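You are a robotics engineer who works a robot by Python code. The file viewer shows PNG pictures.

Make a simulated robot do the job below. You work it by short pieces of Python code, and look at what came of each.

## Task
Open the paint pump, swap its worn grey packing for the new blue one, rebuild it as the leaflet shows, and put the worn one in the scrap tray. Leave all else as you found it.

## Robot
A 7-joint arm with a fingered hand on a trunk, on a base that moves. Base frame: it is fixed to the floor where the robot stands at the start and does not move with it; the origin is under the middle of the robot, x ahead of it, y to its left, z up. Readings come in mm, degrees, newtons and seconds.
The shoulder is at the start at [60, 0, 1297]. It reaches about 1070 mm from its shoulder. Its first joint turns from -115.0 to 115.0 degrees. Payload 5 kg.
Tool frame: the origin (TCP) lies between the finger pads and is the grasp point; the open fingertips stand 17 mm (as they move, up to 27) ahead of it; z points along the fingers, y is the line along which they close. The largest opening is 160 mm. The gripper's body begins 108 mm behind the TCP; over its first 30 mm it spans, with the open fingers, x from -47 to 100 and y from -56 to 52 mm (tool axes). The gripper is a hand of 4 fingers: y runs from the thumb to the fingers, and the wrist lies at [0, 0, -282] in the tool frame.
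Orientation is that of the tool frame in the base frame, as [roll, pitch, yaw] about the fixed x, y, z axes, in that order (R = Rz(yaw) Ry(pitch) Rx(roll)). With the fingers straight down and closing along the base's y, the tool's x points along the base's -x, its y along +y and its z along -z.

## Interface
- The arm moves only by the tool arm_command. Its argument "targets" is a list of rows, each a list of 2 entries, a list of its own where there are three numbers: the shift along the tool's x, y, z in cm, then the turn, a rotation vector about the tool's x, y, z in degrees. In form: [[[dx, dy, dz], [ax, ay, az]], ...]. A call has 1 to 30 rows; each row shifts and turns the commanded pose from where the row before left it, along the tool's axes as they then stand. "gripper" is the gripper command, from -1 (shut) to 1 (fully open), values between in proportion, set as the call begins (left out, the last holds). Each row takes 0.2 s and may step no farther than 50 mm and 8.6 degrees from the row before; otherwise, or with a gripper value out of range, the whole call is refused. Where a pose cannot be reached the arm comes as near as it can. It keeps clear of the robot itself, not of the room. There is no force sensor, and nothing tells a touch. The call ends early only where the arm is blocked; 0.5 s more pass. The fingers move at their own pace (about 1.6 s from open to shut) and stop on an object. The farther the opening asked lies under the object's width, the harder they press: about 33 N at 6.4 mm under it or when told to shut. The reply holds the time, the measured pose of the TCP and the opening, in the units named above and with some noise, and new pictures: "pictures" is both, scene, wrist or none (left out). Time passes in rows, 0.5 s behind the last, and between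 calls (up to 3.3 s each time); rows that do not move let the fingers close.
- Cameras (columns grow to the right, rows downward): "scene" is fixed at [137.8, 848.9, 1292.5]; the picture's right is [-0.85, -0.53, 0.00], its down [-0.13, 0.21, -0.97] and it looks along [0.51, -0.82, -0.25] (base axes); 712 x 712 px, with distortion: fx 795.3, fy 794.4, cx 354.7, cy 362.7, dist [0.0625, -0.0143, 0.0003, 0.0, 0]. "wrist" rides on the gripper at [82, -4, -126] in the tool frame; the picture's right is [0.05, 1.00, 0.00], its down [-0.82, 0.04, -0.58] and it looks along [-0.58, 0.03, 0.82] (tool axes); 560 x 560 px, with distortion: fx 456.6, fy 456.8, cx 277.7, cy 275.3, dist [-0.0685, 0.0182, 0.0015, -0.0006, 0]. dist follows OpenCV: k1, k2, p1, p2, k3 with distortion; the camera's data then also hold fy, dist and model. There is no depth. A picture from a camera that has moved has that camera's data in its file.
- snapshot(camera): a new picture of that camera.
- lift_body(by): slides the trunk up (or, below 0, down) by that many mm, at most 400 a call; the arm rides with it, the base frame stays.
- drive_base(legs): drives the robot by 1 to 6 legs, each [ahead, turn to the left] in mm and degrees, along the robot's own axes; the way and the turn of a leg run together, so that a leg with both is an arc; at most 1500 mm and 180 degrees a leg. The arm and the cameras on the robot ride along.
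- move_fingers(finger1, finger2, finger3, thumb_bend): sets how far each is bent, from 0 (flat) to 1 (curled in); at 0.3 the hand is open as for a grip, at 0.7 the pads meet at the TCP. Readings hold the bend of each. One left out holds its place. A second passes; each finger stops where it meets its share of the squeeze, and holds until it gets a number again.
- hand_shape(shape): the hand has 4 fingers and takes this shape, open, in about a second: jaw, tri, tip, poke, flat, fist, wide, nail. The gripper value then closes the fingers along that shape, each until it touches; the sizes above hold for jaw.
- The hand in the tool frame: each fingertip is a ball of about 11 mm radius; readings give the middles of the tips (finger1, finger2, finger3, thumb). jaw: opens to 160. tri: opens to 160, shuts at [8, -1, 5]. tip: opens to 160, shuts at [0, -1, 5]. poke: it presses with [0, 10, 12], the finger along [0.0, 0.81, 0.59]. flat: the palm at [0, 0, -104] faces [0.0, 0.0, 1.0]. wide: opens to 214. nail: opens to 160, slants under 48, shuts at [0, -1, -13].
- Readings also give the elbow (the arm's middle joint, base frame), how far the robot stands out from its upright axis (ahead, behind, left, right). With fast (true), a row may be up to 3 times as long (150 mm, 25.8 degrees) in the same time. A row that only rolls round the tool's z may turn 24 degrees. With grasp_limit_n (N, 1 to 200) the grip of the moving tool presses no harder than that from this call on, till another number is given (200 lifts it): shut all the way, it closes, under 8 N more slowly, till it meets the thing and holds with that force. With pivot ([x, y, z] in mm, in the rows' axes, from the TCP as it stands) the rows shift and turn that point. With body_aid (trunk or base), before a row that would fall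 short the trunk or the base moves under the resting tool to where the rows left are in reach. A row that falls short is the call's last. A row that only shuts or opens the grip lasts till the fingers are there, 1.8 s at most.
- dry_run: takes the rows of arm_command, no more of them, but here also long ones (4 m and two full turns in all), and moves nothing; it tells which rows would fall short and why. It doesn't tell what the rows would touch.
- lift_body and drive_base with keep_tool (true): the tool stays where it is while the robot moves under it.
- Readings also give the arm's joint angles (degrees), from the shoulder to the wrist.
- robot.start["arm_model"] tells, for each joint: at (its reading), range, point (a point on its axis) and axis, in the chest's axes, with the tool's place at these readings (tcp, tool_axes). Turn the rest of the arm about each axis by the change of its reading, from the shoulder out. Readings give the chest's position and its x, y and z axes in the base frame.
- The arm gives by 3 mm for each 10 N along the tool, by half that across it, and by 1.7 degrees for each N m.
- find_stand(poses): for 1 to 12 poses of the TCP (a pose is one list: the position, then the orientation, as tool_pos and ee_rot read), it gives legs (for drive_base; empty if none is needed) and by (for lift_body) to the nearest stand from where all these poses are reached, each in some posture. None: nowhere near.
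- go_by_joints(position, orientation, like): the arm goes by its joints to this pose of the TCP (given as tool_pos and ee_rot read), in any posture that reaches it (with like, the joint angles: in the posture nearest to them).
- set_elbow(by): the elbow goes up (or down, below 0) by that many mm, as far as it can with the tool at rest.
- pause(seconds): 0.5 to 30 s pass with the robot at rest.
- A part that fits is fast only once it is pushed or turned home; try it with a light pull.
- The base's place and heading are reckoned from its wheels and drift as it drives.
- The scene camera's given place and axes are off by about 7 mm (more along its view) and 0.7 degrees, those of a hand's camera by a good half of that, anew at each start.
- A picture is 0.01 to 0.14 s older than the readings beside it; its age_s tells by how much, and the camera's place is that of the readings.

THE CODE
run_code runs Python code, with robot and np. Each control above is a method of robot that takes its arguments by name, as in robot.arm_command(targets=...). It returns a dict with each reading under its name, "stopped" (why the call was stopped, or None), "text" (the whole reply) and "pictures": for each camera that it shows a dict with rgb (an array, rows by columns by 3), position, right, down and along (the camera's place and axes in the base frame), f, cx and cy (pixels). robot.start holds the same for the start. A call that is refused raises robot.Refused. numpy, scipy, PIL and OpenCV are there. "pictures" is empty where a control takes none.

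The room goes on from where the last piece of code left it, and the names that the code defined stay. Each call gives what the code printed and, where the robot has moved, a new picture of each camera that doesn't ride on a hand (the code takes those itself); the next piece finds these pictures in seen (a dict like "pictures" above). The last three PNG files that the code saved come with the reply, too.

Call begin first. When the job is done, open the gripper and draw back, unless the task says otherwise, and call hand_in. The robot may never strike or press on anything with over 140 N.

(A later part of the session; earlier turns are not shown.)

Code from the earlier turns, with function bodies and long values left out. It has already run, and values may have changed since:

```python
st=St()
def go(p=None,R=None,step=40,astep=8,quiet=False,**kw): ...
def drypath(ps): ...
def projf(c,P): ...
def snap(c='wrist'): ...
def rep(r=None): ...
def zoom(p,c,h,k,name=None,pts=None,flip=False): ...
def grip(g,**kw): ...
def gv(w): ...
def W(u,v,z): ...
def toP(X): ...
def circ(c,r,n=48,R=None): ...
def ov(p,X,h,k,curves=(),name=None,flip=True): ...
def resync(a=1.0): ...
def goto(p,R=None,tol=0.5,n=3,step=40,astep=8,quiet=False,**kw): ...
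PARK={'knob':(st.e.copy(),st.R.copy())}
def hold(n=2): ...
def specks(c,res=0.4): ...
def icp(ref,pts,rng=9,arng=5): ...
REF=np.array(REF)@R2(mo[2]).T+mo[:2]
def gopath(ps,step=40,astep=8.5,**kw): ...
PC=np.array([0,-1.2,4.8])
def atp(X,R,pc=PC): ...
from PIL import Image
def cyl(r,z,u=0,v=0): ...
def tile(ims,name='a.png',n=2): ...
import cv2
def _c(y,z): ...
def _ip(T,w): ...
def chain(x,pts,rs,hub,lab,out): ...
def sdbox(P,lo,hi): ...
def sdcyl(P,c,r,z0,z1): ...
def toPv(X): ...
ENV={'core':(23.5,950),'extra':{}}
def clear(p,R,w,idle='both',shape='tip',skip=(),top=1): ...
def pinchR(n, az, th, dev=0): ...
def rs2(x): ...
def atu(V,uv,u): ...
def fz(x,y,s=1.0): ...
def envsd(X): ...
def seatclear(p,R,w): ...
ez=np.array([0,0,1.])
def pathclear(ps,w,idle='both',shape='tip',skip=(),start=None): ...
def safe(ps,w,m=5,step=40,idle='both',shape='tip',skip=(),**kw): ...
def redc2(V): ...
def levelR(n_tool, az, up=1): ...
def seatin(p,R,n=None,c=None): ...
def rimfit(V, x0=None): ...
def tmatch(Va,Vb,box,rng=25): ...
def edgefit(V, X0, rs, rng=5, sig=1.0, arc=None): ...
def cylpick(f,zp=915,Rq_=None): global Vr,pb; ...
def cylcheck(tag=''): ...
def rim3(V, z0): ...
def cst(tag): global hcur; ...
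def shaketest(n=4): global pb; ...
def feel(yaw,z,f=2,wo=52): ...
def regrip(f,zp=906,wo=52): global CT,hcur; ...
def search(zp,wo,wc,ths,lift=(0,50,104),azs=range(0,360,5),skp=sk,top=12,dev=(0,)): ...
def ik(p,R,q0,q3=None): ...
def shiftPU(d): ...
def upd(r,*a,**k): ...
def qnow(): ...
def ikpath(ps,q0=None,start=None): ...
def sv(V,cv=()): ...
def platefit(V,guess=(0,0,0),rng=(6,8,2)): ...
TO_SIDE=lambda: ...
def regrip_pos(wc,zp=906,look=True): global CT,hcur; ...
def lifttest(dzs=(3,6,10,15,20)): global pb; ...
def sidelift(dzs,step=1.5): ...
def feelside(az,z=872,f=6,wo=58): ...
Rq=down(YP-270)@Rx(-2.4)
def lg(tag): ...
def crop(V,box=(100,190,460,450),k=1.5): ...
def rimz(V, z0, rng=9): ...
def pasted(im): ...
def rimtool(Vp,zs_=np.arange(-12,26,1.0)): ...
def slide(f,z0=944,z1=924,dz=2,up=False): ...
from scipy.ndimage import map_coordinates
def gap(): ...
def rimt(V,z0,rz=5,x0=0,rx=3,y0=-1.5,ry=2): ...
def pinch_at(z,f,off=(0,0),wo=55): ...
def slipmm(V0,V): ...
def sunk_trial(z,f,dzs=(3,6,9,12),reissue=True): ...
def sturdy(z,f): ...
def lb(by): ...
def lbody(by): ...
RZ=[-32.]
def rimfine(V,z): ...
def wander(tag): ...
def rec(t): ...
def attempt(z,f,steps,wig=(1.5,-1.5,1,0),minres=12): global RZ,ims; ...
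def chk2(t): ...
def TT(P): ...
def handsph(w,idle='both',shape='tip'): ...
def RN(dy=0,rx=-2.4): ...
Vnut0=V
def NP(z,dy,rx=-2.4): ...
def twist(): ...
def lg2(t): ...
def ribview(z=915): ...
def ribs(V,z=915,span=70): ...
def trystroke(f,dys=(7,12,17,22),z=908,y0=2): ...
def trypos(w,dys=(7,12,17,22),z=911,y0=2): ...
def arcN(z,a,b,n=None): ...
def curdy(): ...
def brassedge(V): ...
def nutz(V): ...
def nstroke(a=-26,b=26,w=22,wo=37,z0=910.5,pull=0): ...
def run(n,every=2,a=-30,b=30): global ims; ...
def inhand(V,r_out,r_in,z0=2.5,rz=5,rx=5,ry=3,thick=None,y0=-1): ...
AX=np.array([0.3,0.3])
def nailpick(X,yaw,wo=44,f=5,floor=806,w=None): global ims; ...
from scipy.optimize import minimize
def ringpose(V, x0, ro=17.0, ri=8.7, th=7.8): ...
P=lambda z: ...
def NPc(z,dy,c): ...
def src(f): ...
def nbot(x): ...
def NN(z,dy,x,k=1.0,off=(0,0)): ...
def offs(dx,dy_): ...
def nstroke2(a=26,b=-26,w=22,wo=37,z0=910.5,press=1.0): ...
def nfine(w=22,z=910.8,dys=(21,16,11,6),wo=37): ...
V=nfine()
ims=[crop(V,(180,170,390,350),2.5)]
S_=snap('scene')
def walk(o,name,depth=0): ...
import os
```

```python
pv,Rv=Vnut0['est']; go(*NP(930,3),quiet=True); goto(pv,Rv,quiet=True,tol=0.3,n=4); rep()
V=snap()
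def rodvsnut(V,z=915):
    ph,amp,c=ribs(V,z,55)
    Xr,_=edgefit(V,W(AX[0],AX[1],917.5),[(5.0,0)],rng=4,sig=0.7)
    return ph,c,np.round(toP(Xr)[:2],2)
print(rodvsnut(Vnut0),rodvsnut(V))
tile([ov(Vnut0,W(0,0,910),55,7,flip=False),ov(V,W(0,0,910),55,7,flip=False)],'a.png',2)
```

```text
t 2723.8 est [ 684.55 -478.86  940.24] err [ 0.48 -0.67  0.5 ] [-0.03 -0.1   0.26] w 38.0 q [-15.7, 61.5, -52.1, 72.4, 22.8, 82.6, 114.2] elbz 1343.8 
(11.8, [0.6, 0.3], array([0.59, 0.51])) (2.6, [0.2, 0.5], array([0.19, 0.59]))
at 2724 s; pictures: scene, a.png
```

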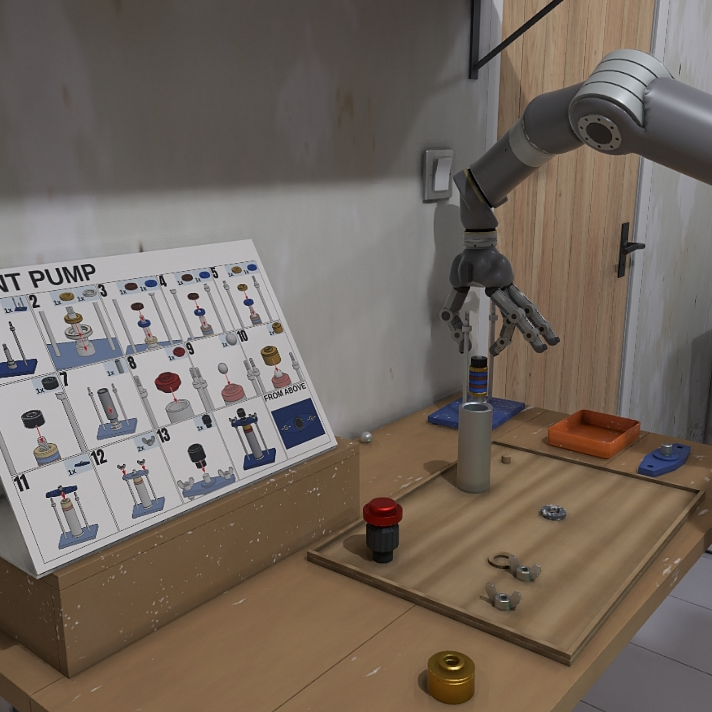

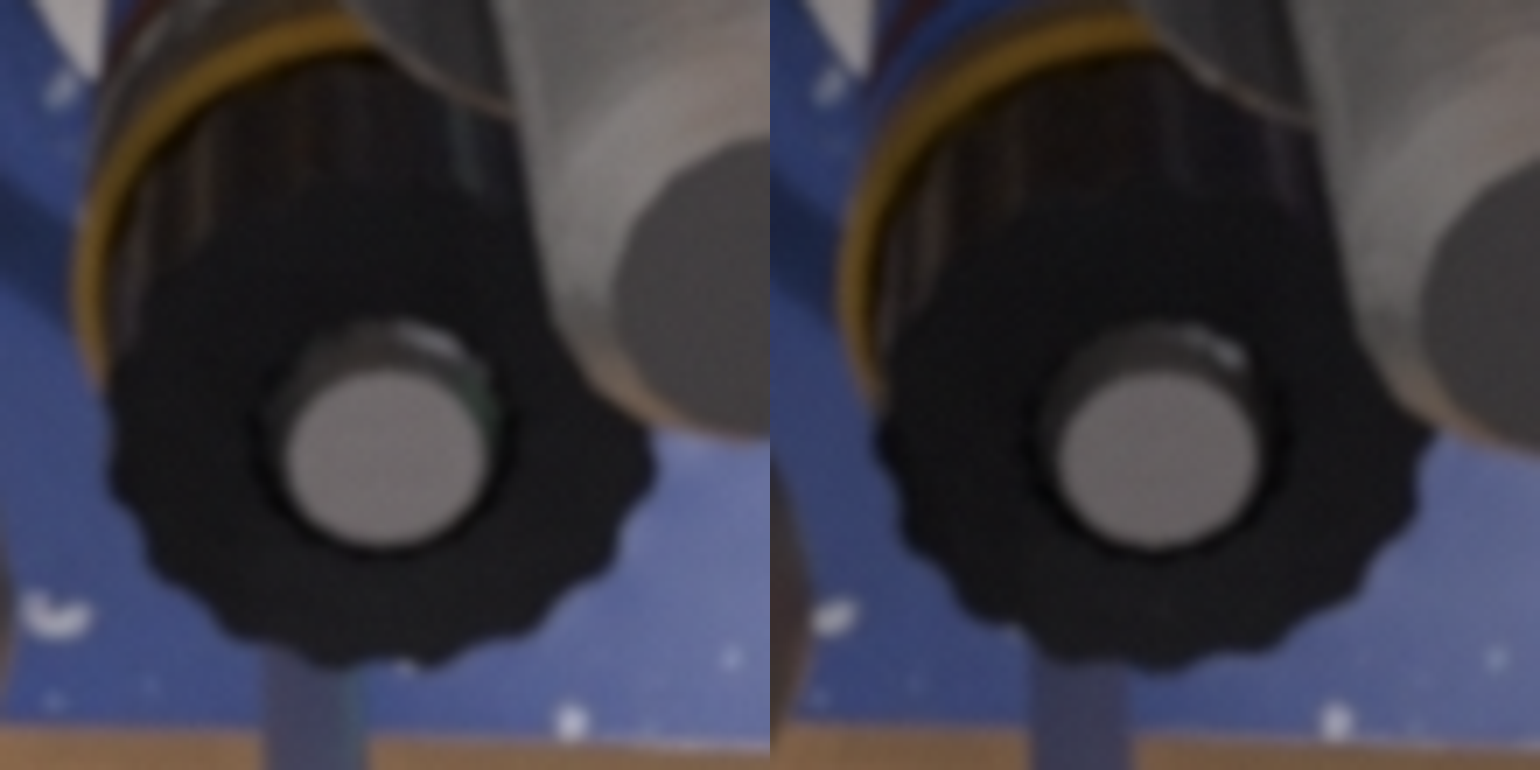

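```python
go(*NP(925,15),quiet=True); go(*NP(910.8,26),quiet=True)
for w in (21,20,20):
    V=nfine(w=w,dys=(19,12,5))
print(icp(REF,specks(V),4,3))
```

```text
pre (2.5, 0.36, [-0.2, 1.2]) gap 23.3 gripped (1.9, 0.45, [-0.2, 0.6])
   19 (21.2, 0.41, [0.4, 1.1]) g 23.3 tw 0.76 [ 1.4 -1.2  0.7] [0.1 0. ]
   12 (17.1, 0.36, [-0.3, 0.5]) g 23.3 tw 0.40 [ 1.9 -0.1  1.1] [0.1 0. ]
   5 (16.4, 0.34, [0.0, 0.8]) g 23.1 tw 0.80 [ 3.  -0.1  1. ] [0.1 0.1]
post (16.6, 0.35, [0.0, 2.0]) (16.8, 0.35, np.float64(1.8457925609054602))
pre (16.9, 0.4, [0.0, 0.6]) gap 22.4 gripped (16.6, 0.33, [-0.3, 0.8])
   19 (11.9, 0.39, [-0.0, 0.8]) g 22.4 tw 0.80 [-0.4 -0.9  0.5] [ 0.7 -0.7]
   12 (5.7, 0.43, [-0.7, 0.3]) g 22.4 tw 1.04 [-0.5  0.   0.9] [ 0.7 -0.7]
   5 (22.2, 0.34, [-0.3, 0.6]) g 22.4 tw 0.99 [-0.4 -0.3  0.6] [ 0.7 -0.7]
post (22.2, 0.34, [-0.1, 0.5]) (22.2, 0.35, np.float64(1.0379737760617151))
pre (22.1, 0.36, [-0.4, 0.1]) gap 24.4 gripped (0.2, 0.37, [0.3, 1.2])
   19 (21.5, 0.4, [0.2, 1.5]) g 23.0 tw 0.78 [-1.1 -1.   0.6] [-0.5 -0.7]
   12 (21.1, 0.36, [0.3, 1.1]) g 23.0 tw 1.06 [-0.7 -0.7  0.6] [-0.5 -0.7]
   5 (17.5, 0.36, [0.1, 0.6]) g 23.0 tw 0.77 [-0.  -0.4  0.8] [-0.5 -0.7]
post (17.6, 0.38, [-0.1, 0.4]) (17.6, 0.38, np.float64(0.8741852805921697))
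(array([-1.27,  0.58,  0.  ]), 12)
at 2747 s; pictures: scene
```

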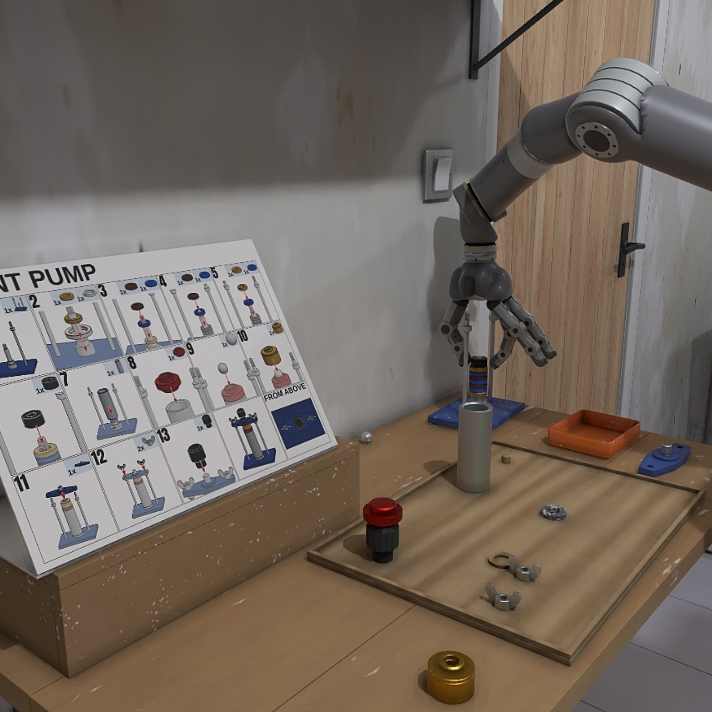

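```python
for w in (20,20,19,19):
    V=nfine(w=w,dys=(19,12,5))
print(icp(REF,specks(V),4,3))
```

```text
pre (17.5, 0.36, [-0.1, 0.2]) gap 25.1 gripped (19.0, 0.37, [-0.1, -0.1])
   19 (16.5, 0.37, [-0.6, 0.0]) g 23.7 tw 0.66 [-0.2  0.8  1.8] [-0.1 -0.4]
   12 (16.5, 0.36, [-0.4, 1.4]) g 23.7 tw 0.75 [-0.6  0.2  1.1] [-0.1 -0.4]
   5 (15.4, 0.34, [-0.6, 0.0]) g 23.7 tw 0.80 [-0.5  1.   1.1] [-0.1 -0.4]
post (15.7, 0.39, [-0.2, 0.4]) (15.7, 0.38, np.float64(1.0915472751945203))
pre (16.0, 0.34, [0.4, 0.9]) gap 24.6 gripped (15.7, 0.37, [-0.2, 0.4])
   19 (15.9, 0.38, [-0.3, -0.1]) g 24.6 tw 0.18 [1.1 0.3 1.7] [ 0.5 -0.7]
   12 (14.7, 0.33, [-0.6, 1.0]) g 22.3 tw 0.74 [-0.3  0.2  1.8] [-0.2 -0.7]
   5 (14.2, 0.35, [-0.4, 0.5]) g 20.7 tw 1.04 [-0.9  0.4  1.7] [-0.2 -0.6]
post (14.3, 0.41, [0.2, 0.6]) (14.3, 0.4, np.float64(1.1579953727618983))
pre (13.9, 0.37, [-0.2, -0.0]) gap 22.5 gripped (13.4, 0.33, [-0.3, 0.8])
   19 (13.3, 0.38, [-0.4, 0.2]) g 22.5 tw 0.36 [ 0.4 -0.1  1.1] [-0.3 -0.2]
   12 (12.9, 0.34, [0.2, 1.0]) g 22.7 tw 0.73 [ 1.2 -0.9  0.2] [-0.3  0.1]
   5 (13.0, 0.37, [0.1, 1.8]) g 22.7 tw 0.79 [-1.2 -0.8  0.4] [-0.3  0.1]
post (12.9, 0.36, [0.7, 2.1]) (12.7, 0.33, np.float64(1.7874295499421553))
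pre (13.5, 0.39, [0.0, 0.5]) gap 23.6 gripped (12.7, 0.31, [-0.7, 0.2])
   19 (12.3, 0.36, [-0.0, 1.0]) g 23.6 tw 0.55 [ 1.  -0.7  1. ] [-0.1  0.7]
   12 (12.0, 0.34, [-0.1, 1.5]) g 22.8 tw 0.63 [-0.1 -0.7  0.9] [-0.1  0. ]
   5 (11.7, 0.39, [-0.2, 0.8]) g 22.8 tw 0.68 [-0.5 -0.5  0.8] [-0.1  0. ]
post (11.9, 0.38, [0.2, -0.1]) (11.8, 0.35, np.float64(0.9005578062393415))
(array([-1.11, -0.1 ,  0.06]), 8)
at 2778 s; pictures: scene
```

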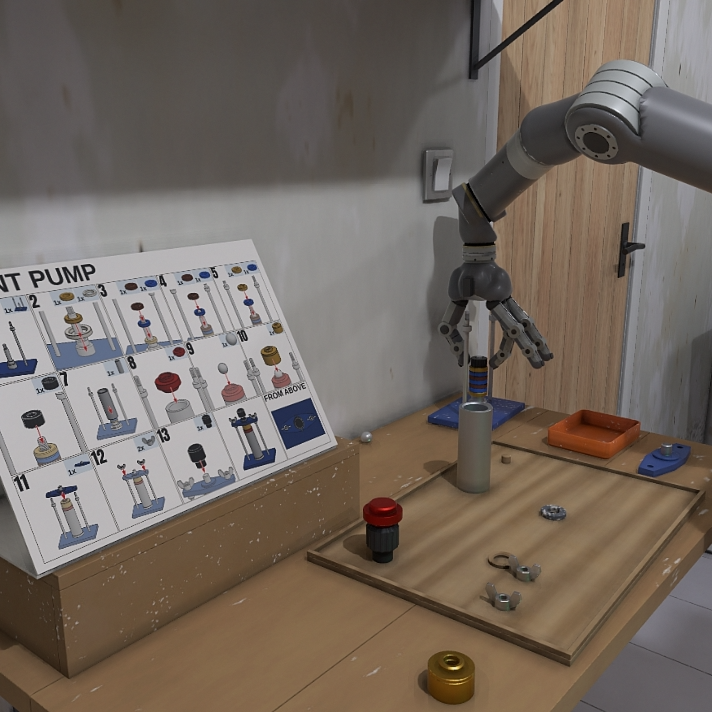

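```python
go(*NP(930,3),quiet=True); goto(pv,Rv,quiet=True,tol=0.3,n=4); rep()
def subshift(A,B,box,mask=None):
    a=cv2.GaussianBlur(A['rgb'].astype(np.float32).mean(2),(0,0),0.7); b=cv2.GaussianBlur(B['rgb'].astype(np.float32).mean(2),(0,0),0.7)
    yy,xx=np.mgrid[box[1]:box[3],box[0]:box[2]]; t=a[yy,xx]; t=(t-t.mean())/t.std()
    def f(d):
        s=map_coordinates(b,[yy+d[1],xx+d[0]],order=3,prefilter=False); s=(s-s.mean())/s.std(); return -(s*t).mean()
    c=min(((f((i,j)),i,j) for i in range(-5,6) for j in range(-5,6)))
    r=minimize(f,c[1:],method='Nelder-Mead',options=dict(initial_simplex=np.array(c[1:])+np.array([[0,0],[.5,0],[0,.5]]),xatol=.01)); return np.round(r.x,2),round(-r.fun,3)
q=projf(Vnut0,W(0.59,0.51,917.5)[None])[0].round().astype(int); print(q)
for i in range(3):
    V=snap()
    r1=subshift(Vnut0,V,(q[0]-17,q[1]-8,q[0]+17,q[1]+17)); r2=subshift(Vnut0,V,(q[0]-34,q[1]+19,q[0]+34,q[1]+35)); print(r1,r2,r2[0]-r1[0],rodvsnut(V))
print(projf(Vnut0,np.array([W(0,14.7,915),W(0,14.7,916),W(0,0,917.5)])))
tile([ov(Vnut0,W(0,0,910),55,7,flip=False),ov(V,W(0,0,910),55,7,flip=False)],'a.png',2)
```

```text
t 2781.2 est [ 683.77 -479.21  941.14] err [-0.3  -1.02  1.4 ] [-0.1  -0.19  0.41] w 36.7 q [-16.0, 61.4, -52.6, 72.7, 23.0, 82.7, 113.8] elbz 1339.1 
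[281 225]
(array([-0.44,  1.96]), np.float64(0.999)) (array([-0.44,  1.74]), np.float64(0.997)) [ 0.   -0.22] (11.7, [0.5, 0.9], array([0.46, 1.11]))
(array([-0.43,  1.95]), np.float64(0.999)) (array([-0.44,  1.74]), np.float64(0.997)) [-0.01 -0.21] (11.8, [0.5, 0.9], array([0.46, 1.11]))
(array([-0.43,  1.95]), np.float64(0.999)) (array([-0.42,  1.74]), np.float64(0.997)) [ 0.01 -0.21] (11.7, [0.5, 0.9], array([0.46, 1.11]))
[[279.67 254.29]
 [279.76 255.65]
 [282.19 223.98]]
at 2781 s; pictures: scene, a.png
```

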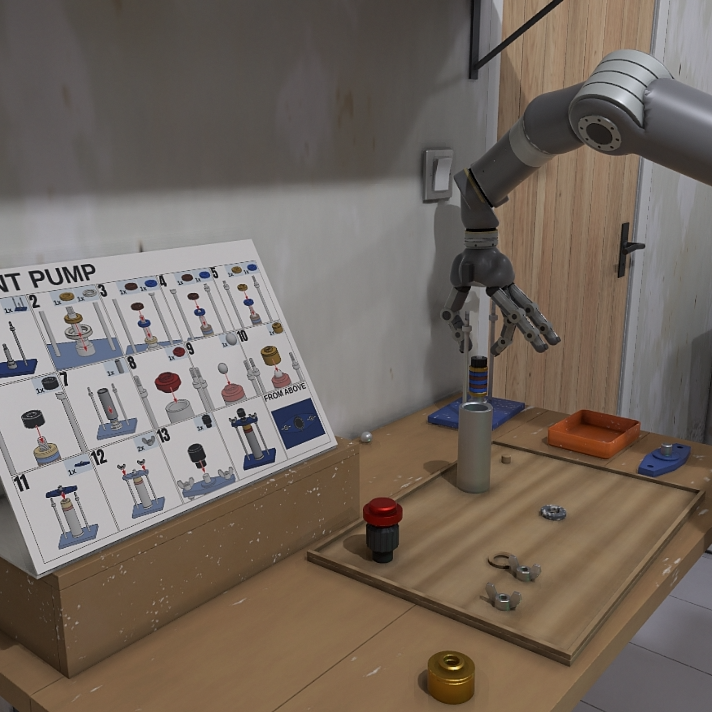

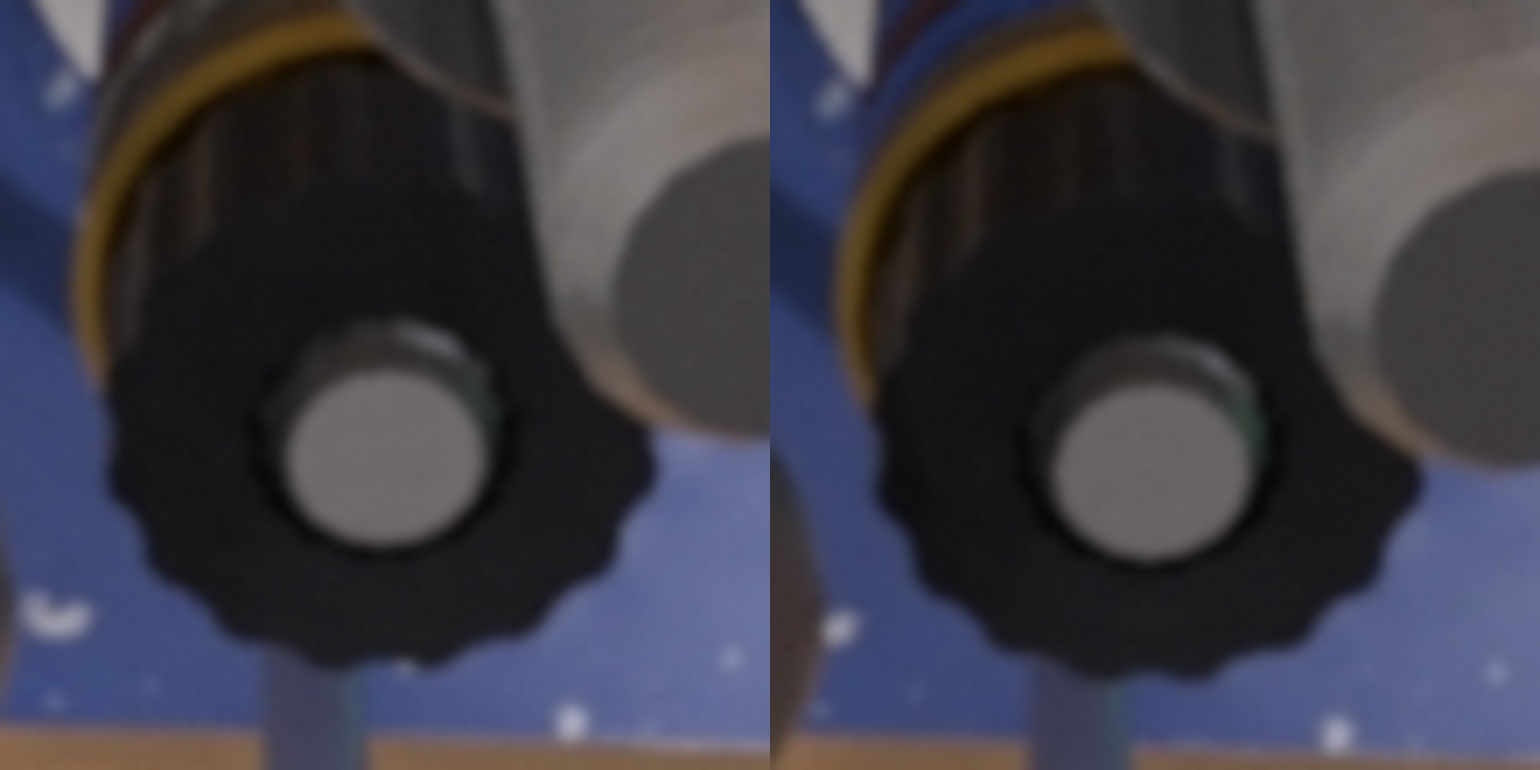

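```python
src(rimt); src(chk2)
ENV['core']=(17.5,917.5)
Xc=PARK['cyl']
safe([NP(965,3),NP(1045,0),(atp(W(-150,0,1045),Rq),Rq),(atp([Xc[0],Xc[1],1000],Rq),Rq)],37,m=3)
grip(gv(64),grasp_limit_n=200)
safe([(atp([Xc[0],Xc[1],945],Rq),Rq)],64,m=3); goto(atp([Xc[0],Xc[1],945],Rq),Rq,quiet=True)
V=snap(); Xf,s=edgefit(V,np.r_[Xc[:2],935],[(24,0),(18.75,0)],rng=5); print(Xf,s)
tile([Image.fromarray(V['rgb']),ov(V,Xf,90,3,[circ(Xf,24),circ(Xf,18.75),circ(Xf-ez*129,24)],flip=False)],'a.png',2)
```

```text
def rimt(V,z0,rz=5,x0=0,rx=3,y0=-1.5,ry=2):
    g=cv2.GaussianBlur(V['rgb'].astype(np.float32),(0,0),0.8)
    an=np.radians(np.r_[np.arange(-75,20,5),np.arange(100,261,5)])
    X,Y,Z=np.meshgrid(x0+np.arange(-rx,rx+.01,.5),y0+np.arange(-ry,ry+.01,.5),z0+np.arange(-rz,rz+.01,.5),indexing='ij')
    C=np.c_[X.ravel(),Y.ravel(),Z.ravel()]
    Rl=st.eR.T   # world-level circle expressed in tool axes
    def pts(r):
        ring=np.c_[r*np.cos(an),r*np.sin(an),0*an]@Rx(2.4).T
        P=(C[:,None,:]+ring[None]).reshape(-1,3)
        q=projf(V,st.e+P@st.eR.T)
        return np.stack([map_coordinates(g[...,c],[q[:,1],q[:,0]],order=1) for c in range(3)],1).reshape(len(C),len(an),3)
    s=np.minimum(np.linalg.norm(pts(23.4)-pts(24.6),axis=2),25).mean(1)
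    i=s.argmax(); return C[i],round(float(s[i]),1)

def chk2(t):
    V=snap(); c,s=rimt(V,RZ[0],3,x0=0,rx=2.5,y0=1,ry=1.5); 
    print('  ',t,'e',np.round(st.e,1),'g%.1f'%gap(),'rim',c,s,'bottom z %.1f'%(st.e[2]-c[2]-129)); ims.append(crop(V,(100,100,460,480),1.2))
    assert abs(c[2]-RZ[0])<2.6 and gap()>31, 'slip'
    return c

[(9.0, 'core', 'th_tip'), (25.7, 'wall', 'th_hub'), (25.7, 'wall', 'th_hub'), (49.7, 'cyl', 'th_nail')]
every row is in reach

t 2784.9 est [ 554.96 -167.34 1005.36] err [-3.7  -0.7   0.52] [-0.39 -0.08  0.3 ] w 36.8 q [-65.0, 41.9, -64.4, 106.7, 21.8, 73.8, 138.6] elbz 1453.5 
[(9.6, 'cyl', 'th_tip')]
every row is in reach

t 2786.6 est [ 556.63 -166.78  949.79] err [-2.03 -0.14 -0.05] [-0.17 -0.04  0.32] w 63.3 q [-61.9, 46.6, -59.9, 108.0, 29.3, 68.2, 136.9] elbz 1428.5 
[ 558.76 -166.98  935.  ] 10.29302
at 2788 s; pictures: scene, a.png
```

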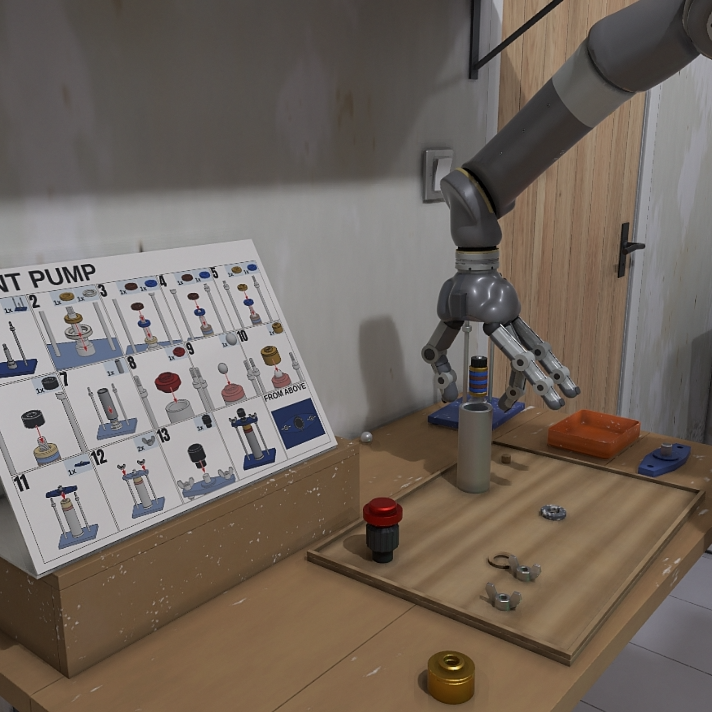

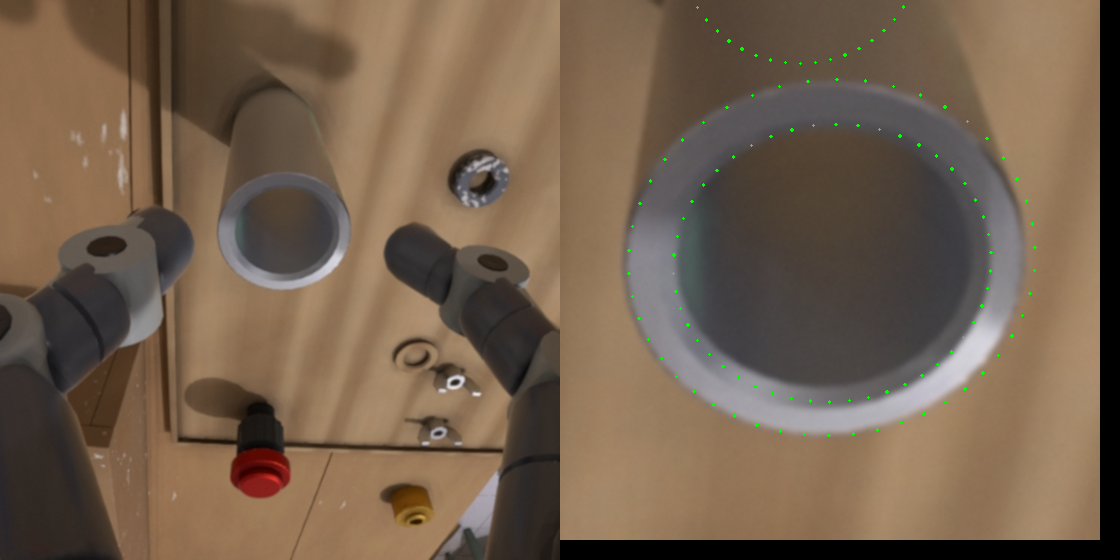

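```python
Xf=np.array([559.1,-167.0,935]); PARK['cyl']=Xf
P_=lambda z: atp([Xf[0],Xf[1],z],Rq)
go(P_(915),Rq,step=15,quiet=True); goto(P_(897),Rq,step=10,quiet=True,tol=0.4); lg2('at')
V=snap(); c,s=rimt(V,-33,5,x0=0,rx=3,y0=0.5,ry=2.5); print(c,s, st.e+st.eR@c); ims=[crop(V,(100,100,460,480),1.2)]
grip(gv(52),grasp_limit_n=200); lg2('52')
grip(gv(46)); lg2('46'); V=snap(); print(rimt(V,-33,5,x0=0,rx=3,y0=0.5,ry=2.5)); ims.append(crop(V,(100,100,460,480),1.2))
grip(gv(41)); lg2('41'); V=snap(); print(rimt(V,-33,5,x0=0,rx=3,y0=0.5,ry=2.5)); ims.append(crop(V,(100,100,460,480),1.2))
print(st.last['fingertips'])
tile(ims,'a.png',3)
```

```text
at       t2790.6 w63.3 g63.8 c0.1 e-p [-0.3 -0.3 -0.3] twist 0.36
[ -1.    0.5 -31.5] 24.7 [ 559.17 -165.61  933.62]
52       t2791.7 w51.9 g53.4 c1.0 e-p [-0.3 -0.3 -0.2] twist 0.36
46       t2792.6 w45.7 g47.6 c0.3 e-p [-0.3 -0.3 -0.3] twist 0.36
(array([  0. ,   0.5, -32.5]), 24.9)
41       t2793.5 w42.8 g41.8 c-1.0 e-p [0.1 0.3 0.2] twist 0.31
(array([  0. ,   1. , -33.5]), 25.0)
[[29.7, 109.9, -3.6], [-0.9, 29.9, 5.8], [-29.4, 111.6, -3.9], [-0.5, -33.9, 4.4]]
at 2794 s; pictures: scene, a.png
```

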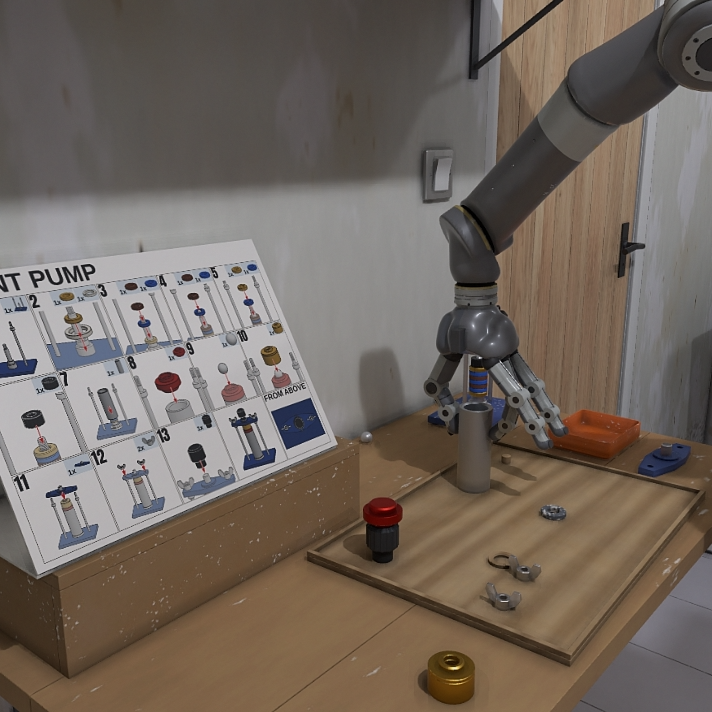

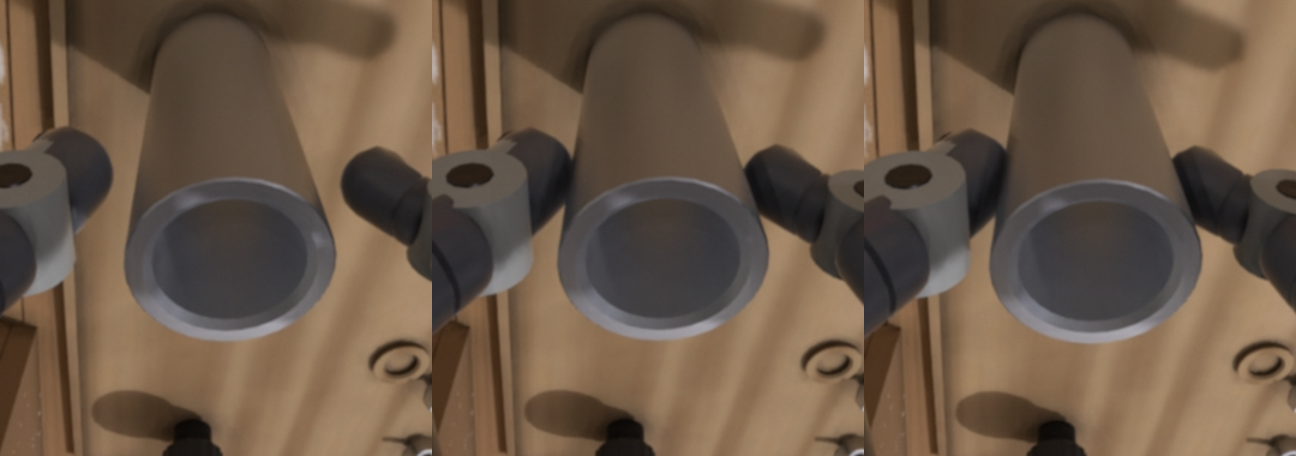

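```python
ims=[]
def rimnow(t,z0=None,rz=4):
    V=snap(); c,s=rimt(V,RZ[0] if z0 is None else z0,rz,x0=0,rx=2.5,y0=0.5,ry=2); 
    print('  ',t,'t',st.last['time'],'e',np.round(st.e,1),'g%.1f'%gap(),'rim',c,s,'bottom z %.1f'%(st.e[2]-c[2]-129),'e-p',np.round(st.R.T@(st.e-st.p),1)); ims.append(crop(V,(100,100,460,480),1.2)); return c
RZ=[-33.0]
grip(-1,grasp_limit_n=200); rimnow('shut'); hold(3); rimnow('hold'); print(st.last['fingertips'])
go(st.p+ez*4,step=4,quiet=True); rimnow('up4'); go(st.p+ez*6,step=3,quiet=True); rimnow('up10'); hold(5); rimnow('hold'); print(st.last['fingertips'])
tile(ims,'a.png',3)
```

```text
shut t 2794.2 e [ 558.5 -166.5  901.8] g41.0 rim [ -0.5   1.5 -33. ] 24.9 bottom z 805.8 e-p [-0.5 -0.3 -0. ]
   hold t 2795.0 e [ 558.5 -166.5  901.8] g41.0 rim [ -0.5   1.5 -33. ] 25.0 bottom z 805.8 e-p [-0.5 -0.3 -0. ]
[[29.2, 95.0, 4.6], [-0.9, 29.9, 5.8], [-30.1, 94.8, 5.1], [0.6, -33.1, 3.3]]
   up4 t 2795.7 e [ 557.3 -167.3  905.3] g41.0 rim [ -1.    1.5 -32.5] 24.9 bottom z 808.8 e-p [0.4 0.7 0.6]
   up10 t 2796.3 e [ 557.6 -167.4  912.9] g41.0 rim [ -1.    1.5 -32.5] 24.9 bottom z 816.4 e-p [ 0.4  0.6 -1. ]
   hold t 2797.4 e [ 557.2 -167.4  912.3] g41.0 rim [ -1.    1.5 -32.5] 24.9 bottom z 815.8 e-p [ 0.4  0.9 -0.4]
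[[29.2, 95.0, 4.6], [-0.9, 29.9, 5.8], [-30.1, 94.8, 5.1], [0.6, -33.1, 3.3]]
at 2797 s; pictures: scene, a.png
```

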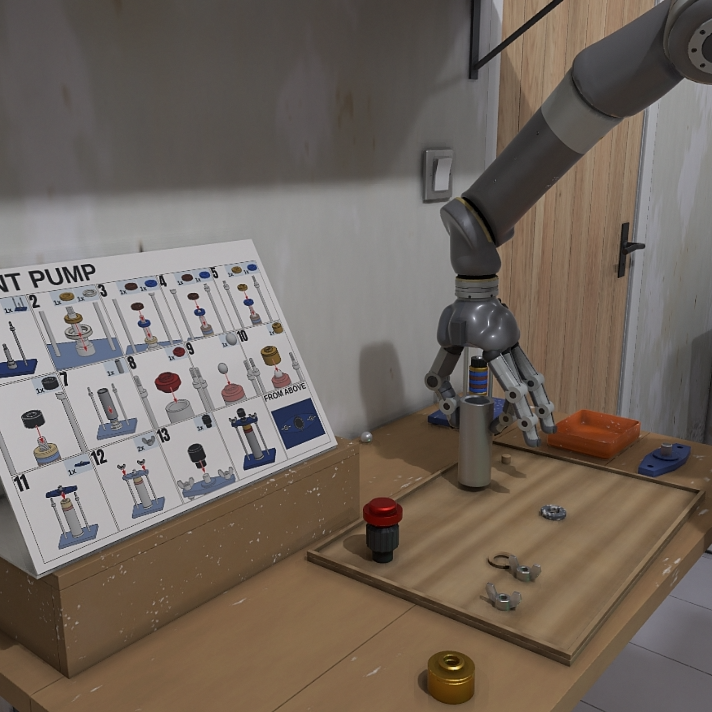

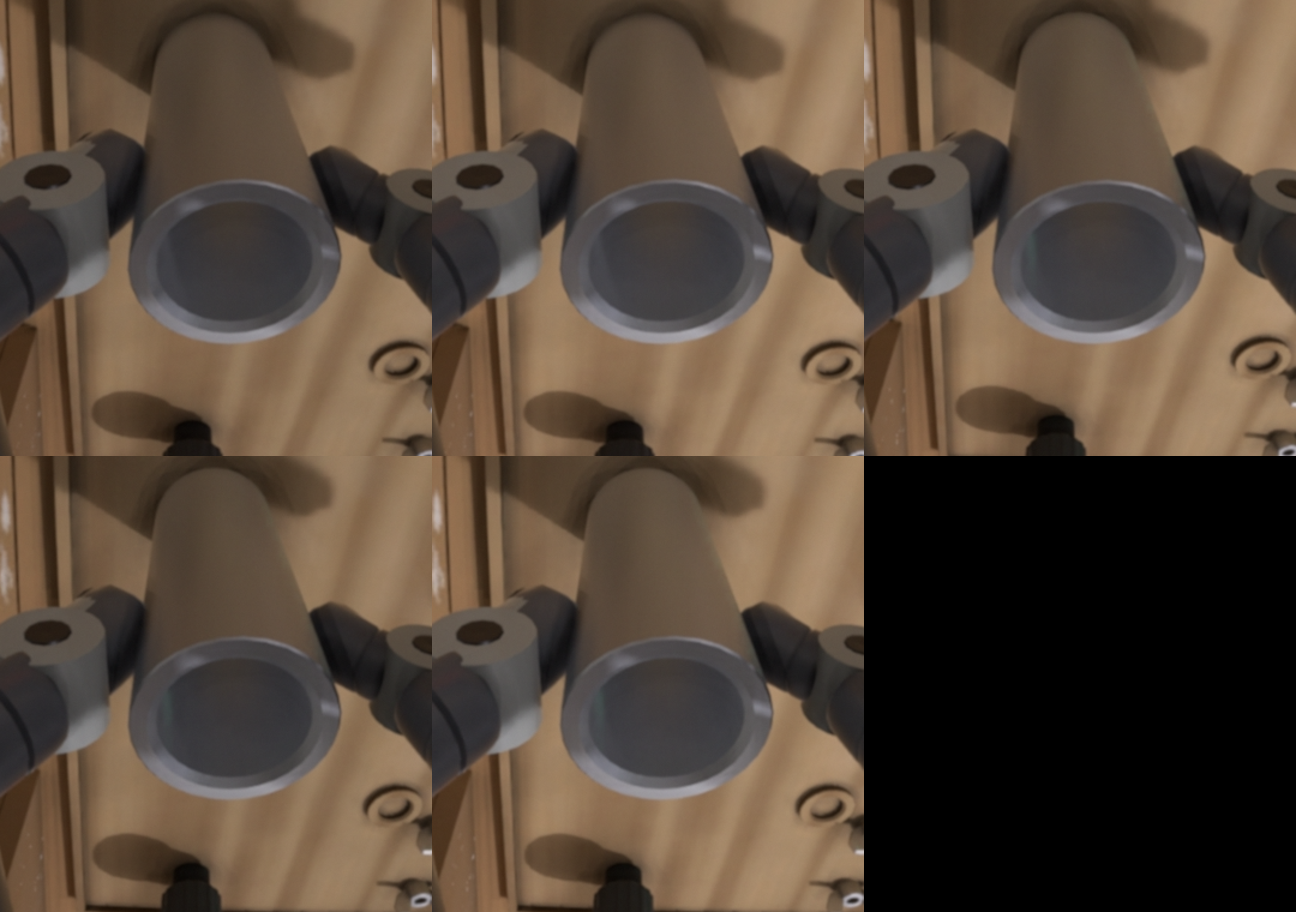

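```python
ENV['extra'].pop('cyl',None); RZ=[-32.5]; ims=[]
Vcyl0=snap()
zt=901.8+24
pA=np.r_[st.p[:2],zt]; pB=atp(W(-100,0,zt-4.8),Rq)
print(pathclear([(pA,Rq),(pB,Rq),(pB+ez*100,Rq)],41)); assert drypath([(pA,Rq),(pB,Rq),(pB+ez*100,Rq),NP(1019,0)])
go(pA,Rq,step=5,quiet=True); c=rimnow('up'); 
for f in (0.33,0.66,1.0):
    assert abs(c[2]-RZ[0])<2.1
    go(pA+(pB-pA)*f,Rq,step=10,quiet=True); c=rimnow('f%.2f'%f)
tile(ims,'a.png',2); rep()
```

```text
[(84.8, 'tray', 'th_nail'), (17.3, 'rodL', 'th_hub'), (35.3, 'core', 'th')]
every row is in reach

   up t 2798.3 e [ 556.9 -167.2  925.6] g41.0 rim [ -1.5   1.  -32. ] 25.0 bottom z 828.6 e-p [0.3 1.2 0.2]
   f0.33 t 2801.0 e [ 566.9 -269.5  927.7] g41.0 rim [ -1.    1.5 -32.5] 24.7 bottom z 831.2 e-p [ 1.3 -0.  -1.9]
   f0.66 t 2803.5 e [ 575.6 -371.5  927.1] g41.0 rim [ -0.5   1.5 -33. ] 24.5 bottom z 831.1 e-p [ 2.  -0.  -1.2]
trunk z 1178.0 -> 1179.9
   f1.00 t 2806.1 e [ 585.5 -474.1  928.9] g41.0 rim [ -1.    1.  -32.5] 24.6 bottom z 832.4 e-p [ 0.3 -0.8 -3.1]
t 2806.1 est [ 585.48 -474.13  928.86] err [ 0.88 -0.34  3.02] [-0.07  0.01  0.42] w 41.4 q [-22.1, 52.9, -54.1, 95.6, 27.7, 70.2, 108.4] elbz 1392.5
at 2806 s; pictures: scene, a.png
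```

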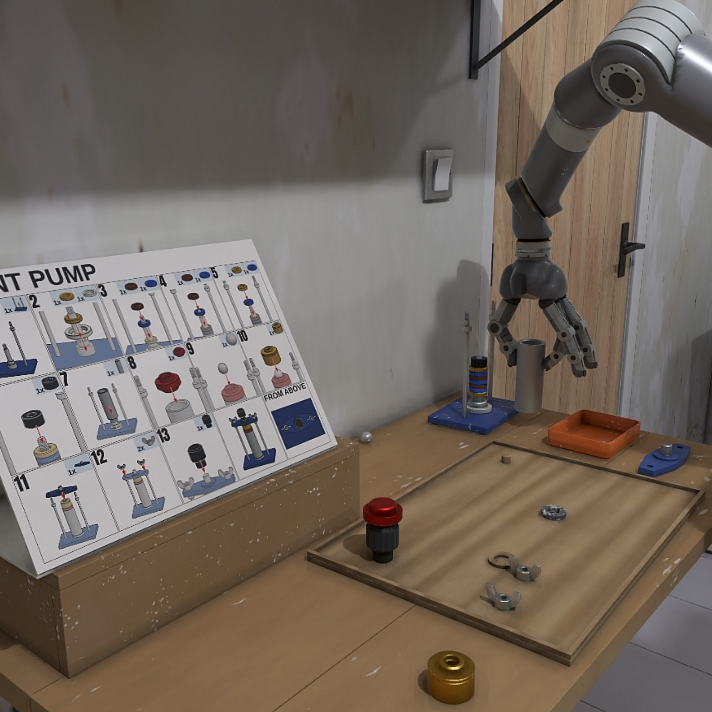

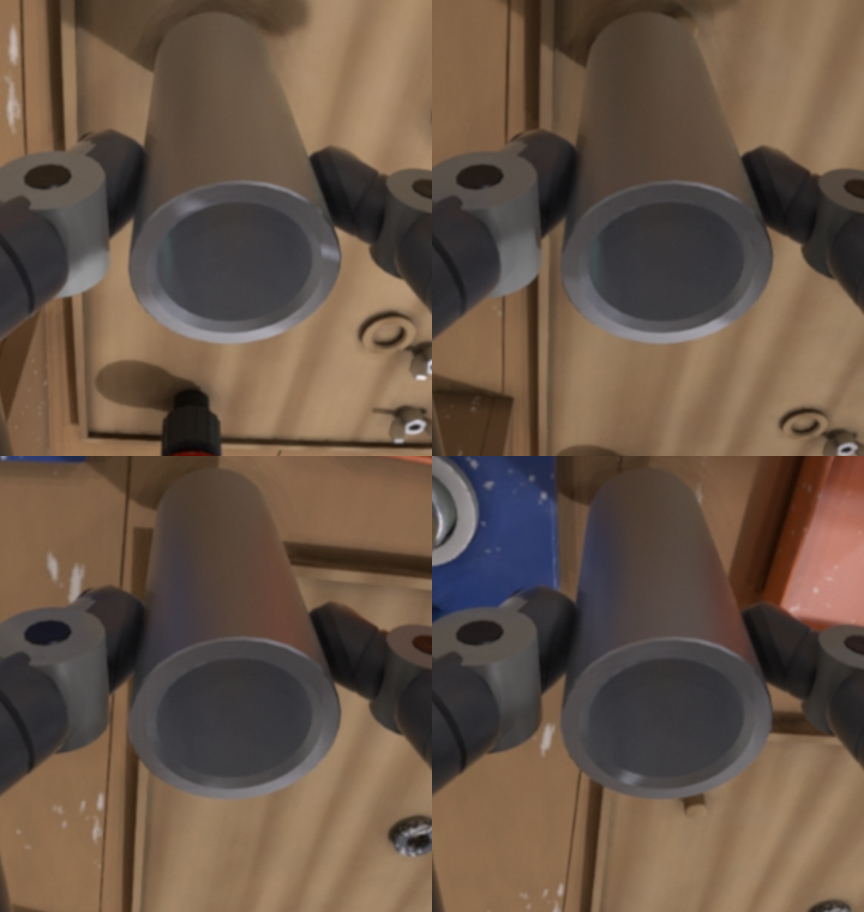

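```python
ims=[]
resync(0.7); go(np.r_[pB[:2],1024],Rq,step=9,quiet=True); c=rimnow('high'); assert abs(c[2]-RZ[0])<2.1
pC=np.r_[NP(1019,0)[0][:2],1024.]
go(pC,Rq,step=8,quiet=True); goto(pC,Rq,quiet=True,tol=0.4,n=3); c=rimnow('over')
def cylbot(V,zb):
    X0=st.e+st.eR@PC; X0[2]=zb
    X,s=edgefit(V,X0,[(23.7,0)],rng=4,arc=(195,345),sig=0.8); return X,s
V=snap(); zb=st.e[2]-c[2]-129; Xb,s=cylbot(V,zb); print('bottom',np.round(toP(Xb),1),s,'top',np.round(toP(st.e+st.eR@c),1),'tcp',np.round(toP(st.e),1)); print(icp(REF,specks(V),4,3))
ims.append(ov(V,Xb-ez*20,70,4,[circ(Xb,23.7),cyl(17.5,899.5,*AX),cyl(17.5,860,*AX),cyl(28,821,*AX)],flip=False))
S_=snap('scene'); ims.append(zoom(S_,projf(S_,W(0,0,940)[None])[0],70,4))
tile(ims,'a.png',2)
```

```text
high t 2809.3 e [ 585.3 -475.2 1025. ] g41.0 rim [ -1.    1.  -32.5] 24.4 bottom z 928.5 e-p [ 1.4 -0.7 -1. ]
   over t 2814.5 e [ 684.9 -478.4 1024.3] g41.0 rim [ -1.    1.  -32.5] 24.0 bottom z 927.8 e-p [ 0.2 -0.1 -0.3]
bottom [  0.2   1.2 927.8] 4.6454 top [  -0.3    1.1 1056.8] tcp [  -0.6    0.1 1024.3]
(array([-1.38,  0.79, -0.06]), 19)
at 2815 s; pictures: scene, a.png
```

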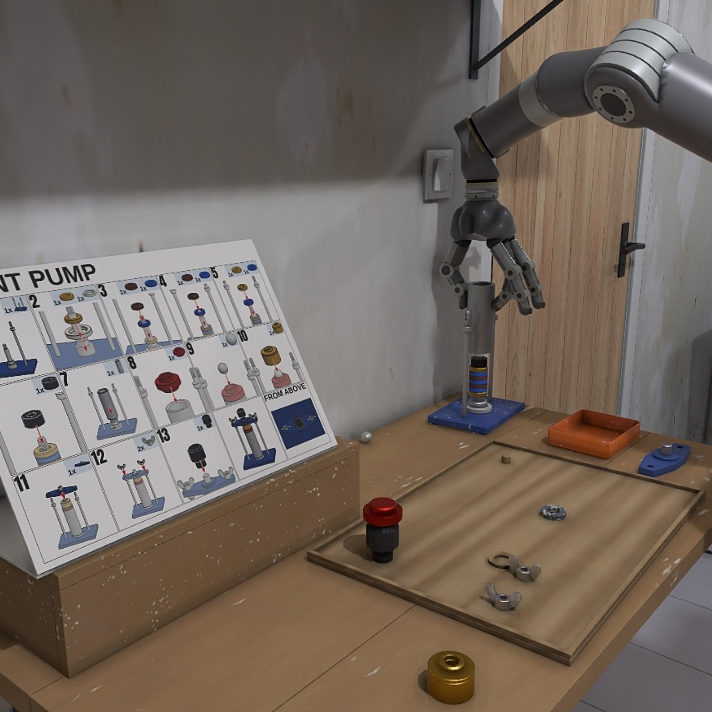

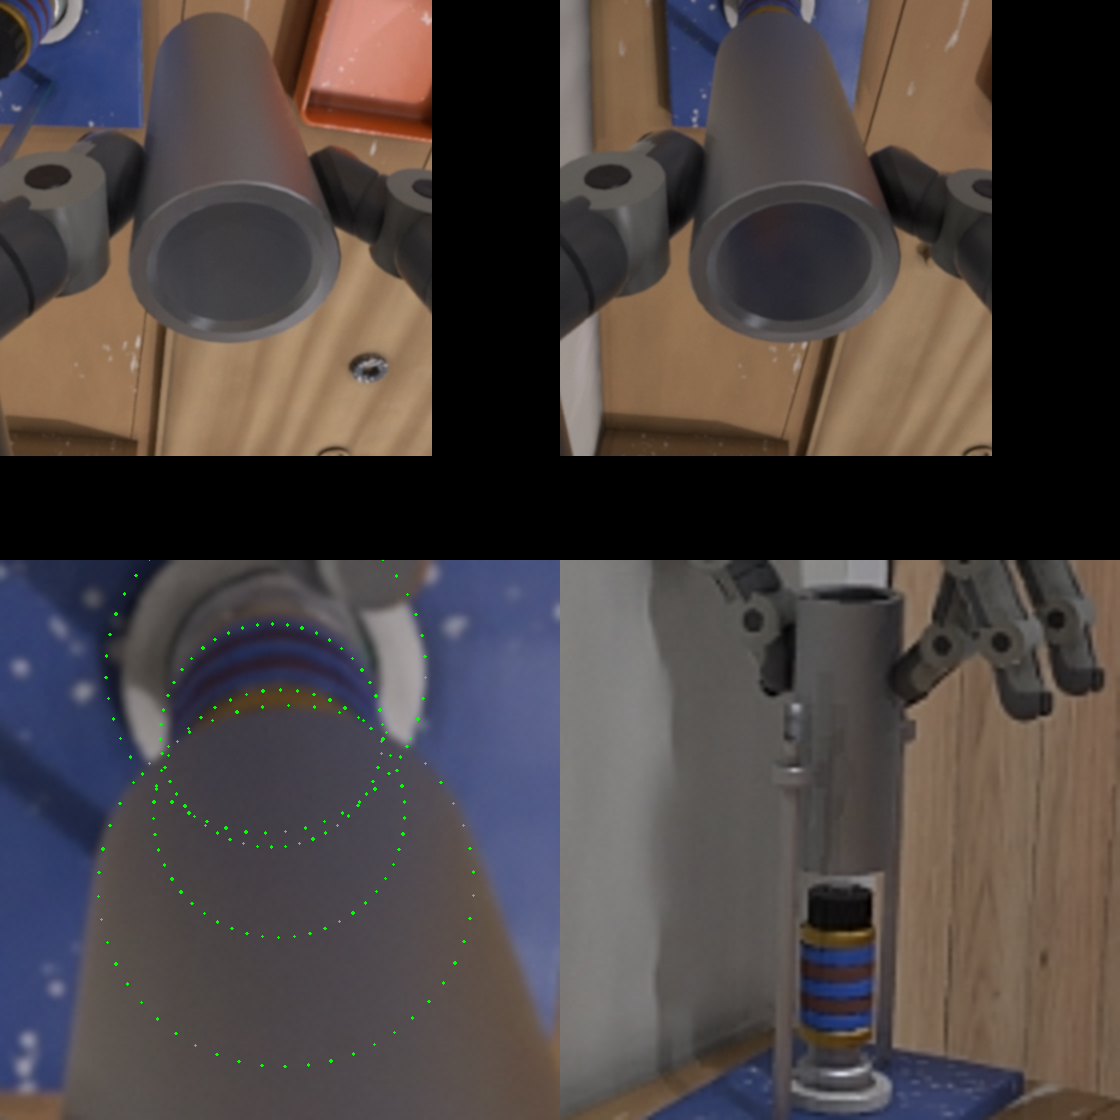

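```python
ims=[]
Pz=lambda z,du=0,dv=-0.6: np.r_[(pC+(W(du,dv,0)-W(0,0,0)))[:2],z]
goto(Pz(1012),Rq,step=4,quiet=True,tol=0.3,n=2); c=rimnow('915')
goto(Pz(1000),Rq,step=4,quiet=True,tol=0.3,n=2); c=rimnow('903')
V=snap(); zb=st.e[2]-c[2]-129; Xb,s=cylbot(V,zb); print('bottom',np.round(toP(Xb),1),s,'tcp',np.round(toP(st.e),1)); print(icp(REF,specks(V),4,3))
ims.append(ov(V,Xb-ez*20,60,4,[circ(Xb,23.7),cyl(17.5,860,*AX)],flip=False))
S_=snap('scene'); ims.append(zoom(S_,projf(S_,W(0,0,895)[None])[0],30,8))
tile(ims,'a.png',2)
```

```text
915 t 2816.5 e [ 685.4 -478.4 1011.5] g41.0 rim [ -1.    1.  -32.5] 24.3 bottom z 915.0 e-p [-0.5 -0.6  0.5]
   903 t 2818.3 e [ 684.9 -478.6  999.9] g40.6 rim [ -0.5   1.5 -33. ] 24.6 bottom z 903.9 e-p [-0.2 -0.1  0.1]
bottom [  0.    0.9 903.9] 4.638804 tcp [ -0.6  -0.1 999.9]
(array([-0.81,  1.2 , -0.1 ]), 17)
at 2818 s; pictures: scene, a.png
```

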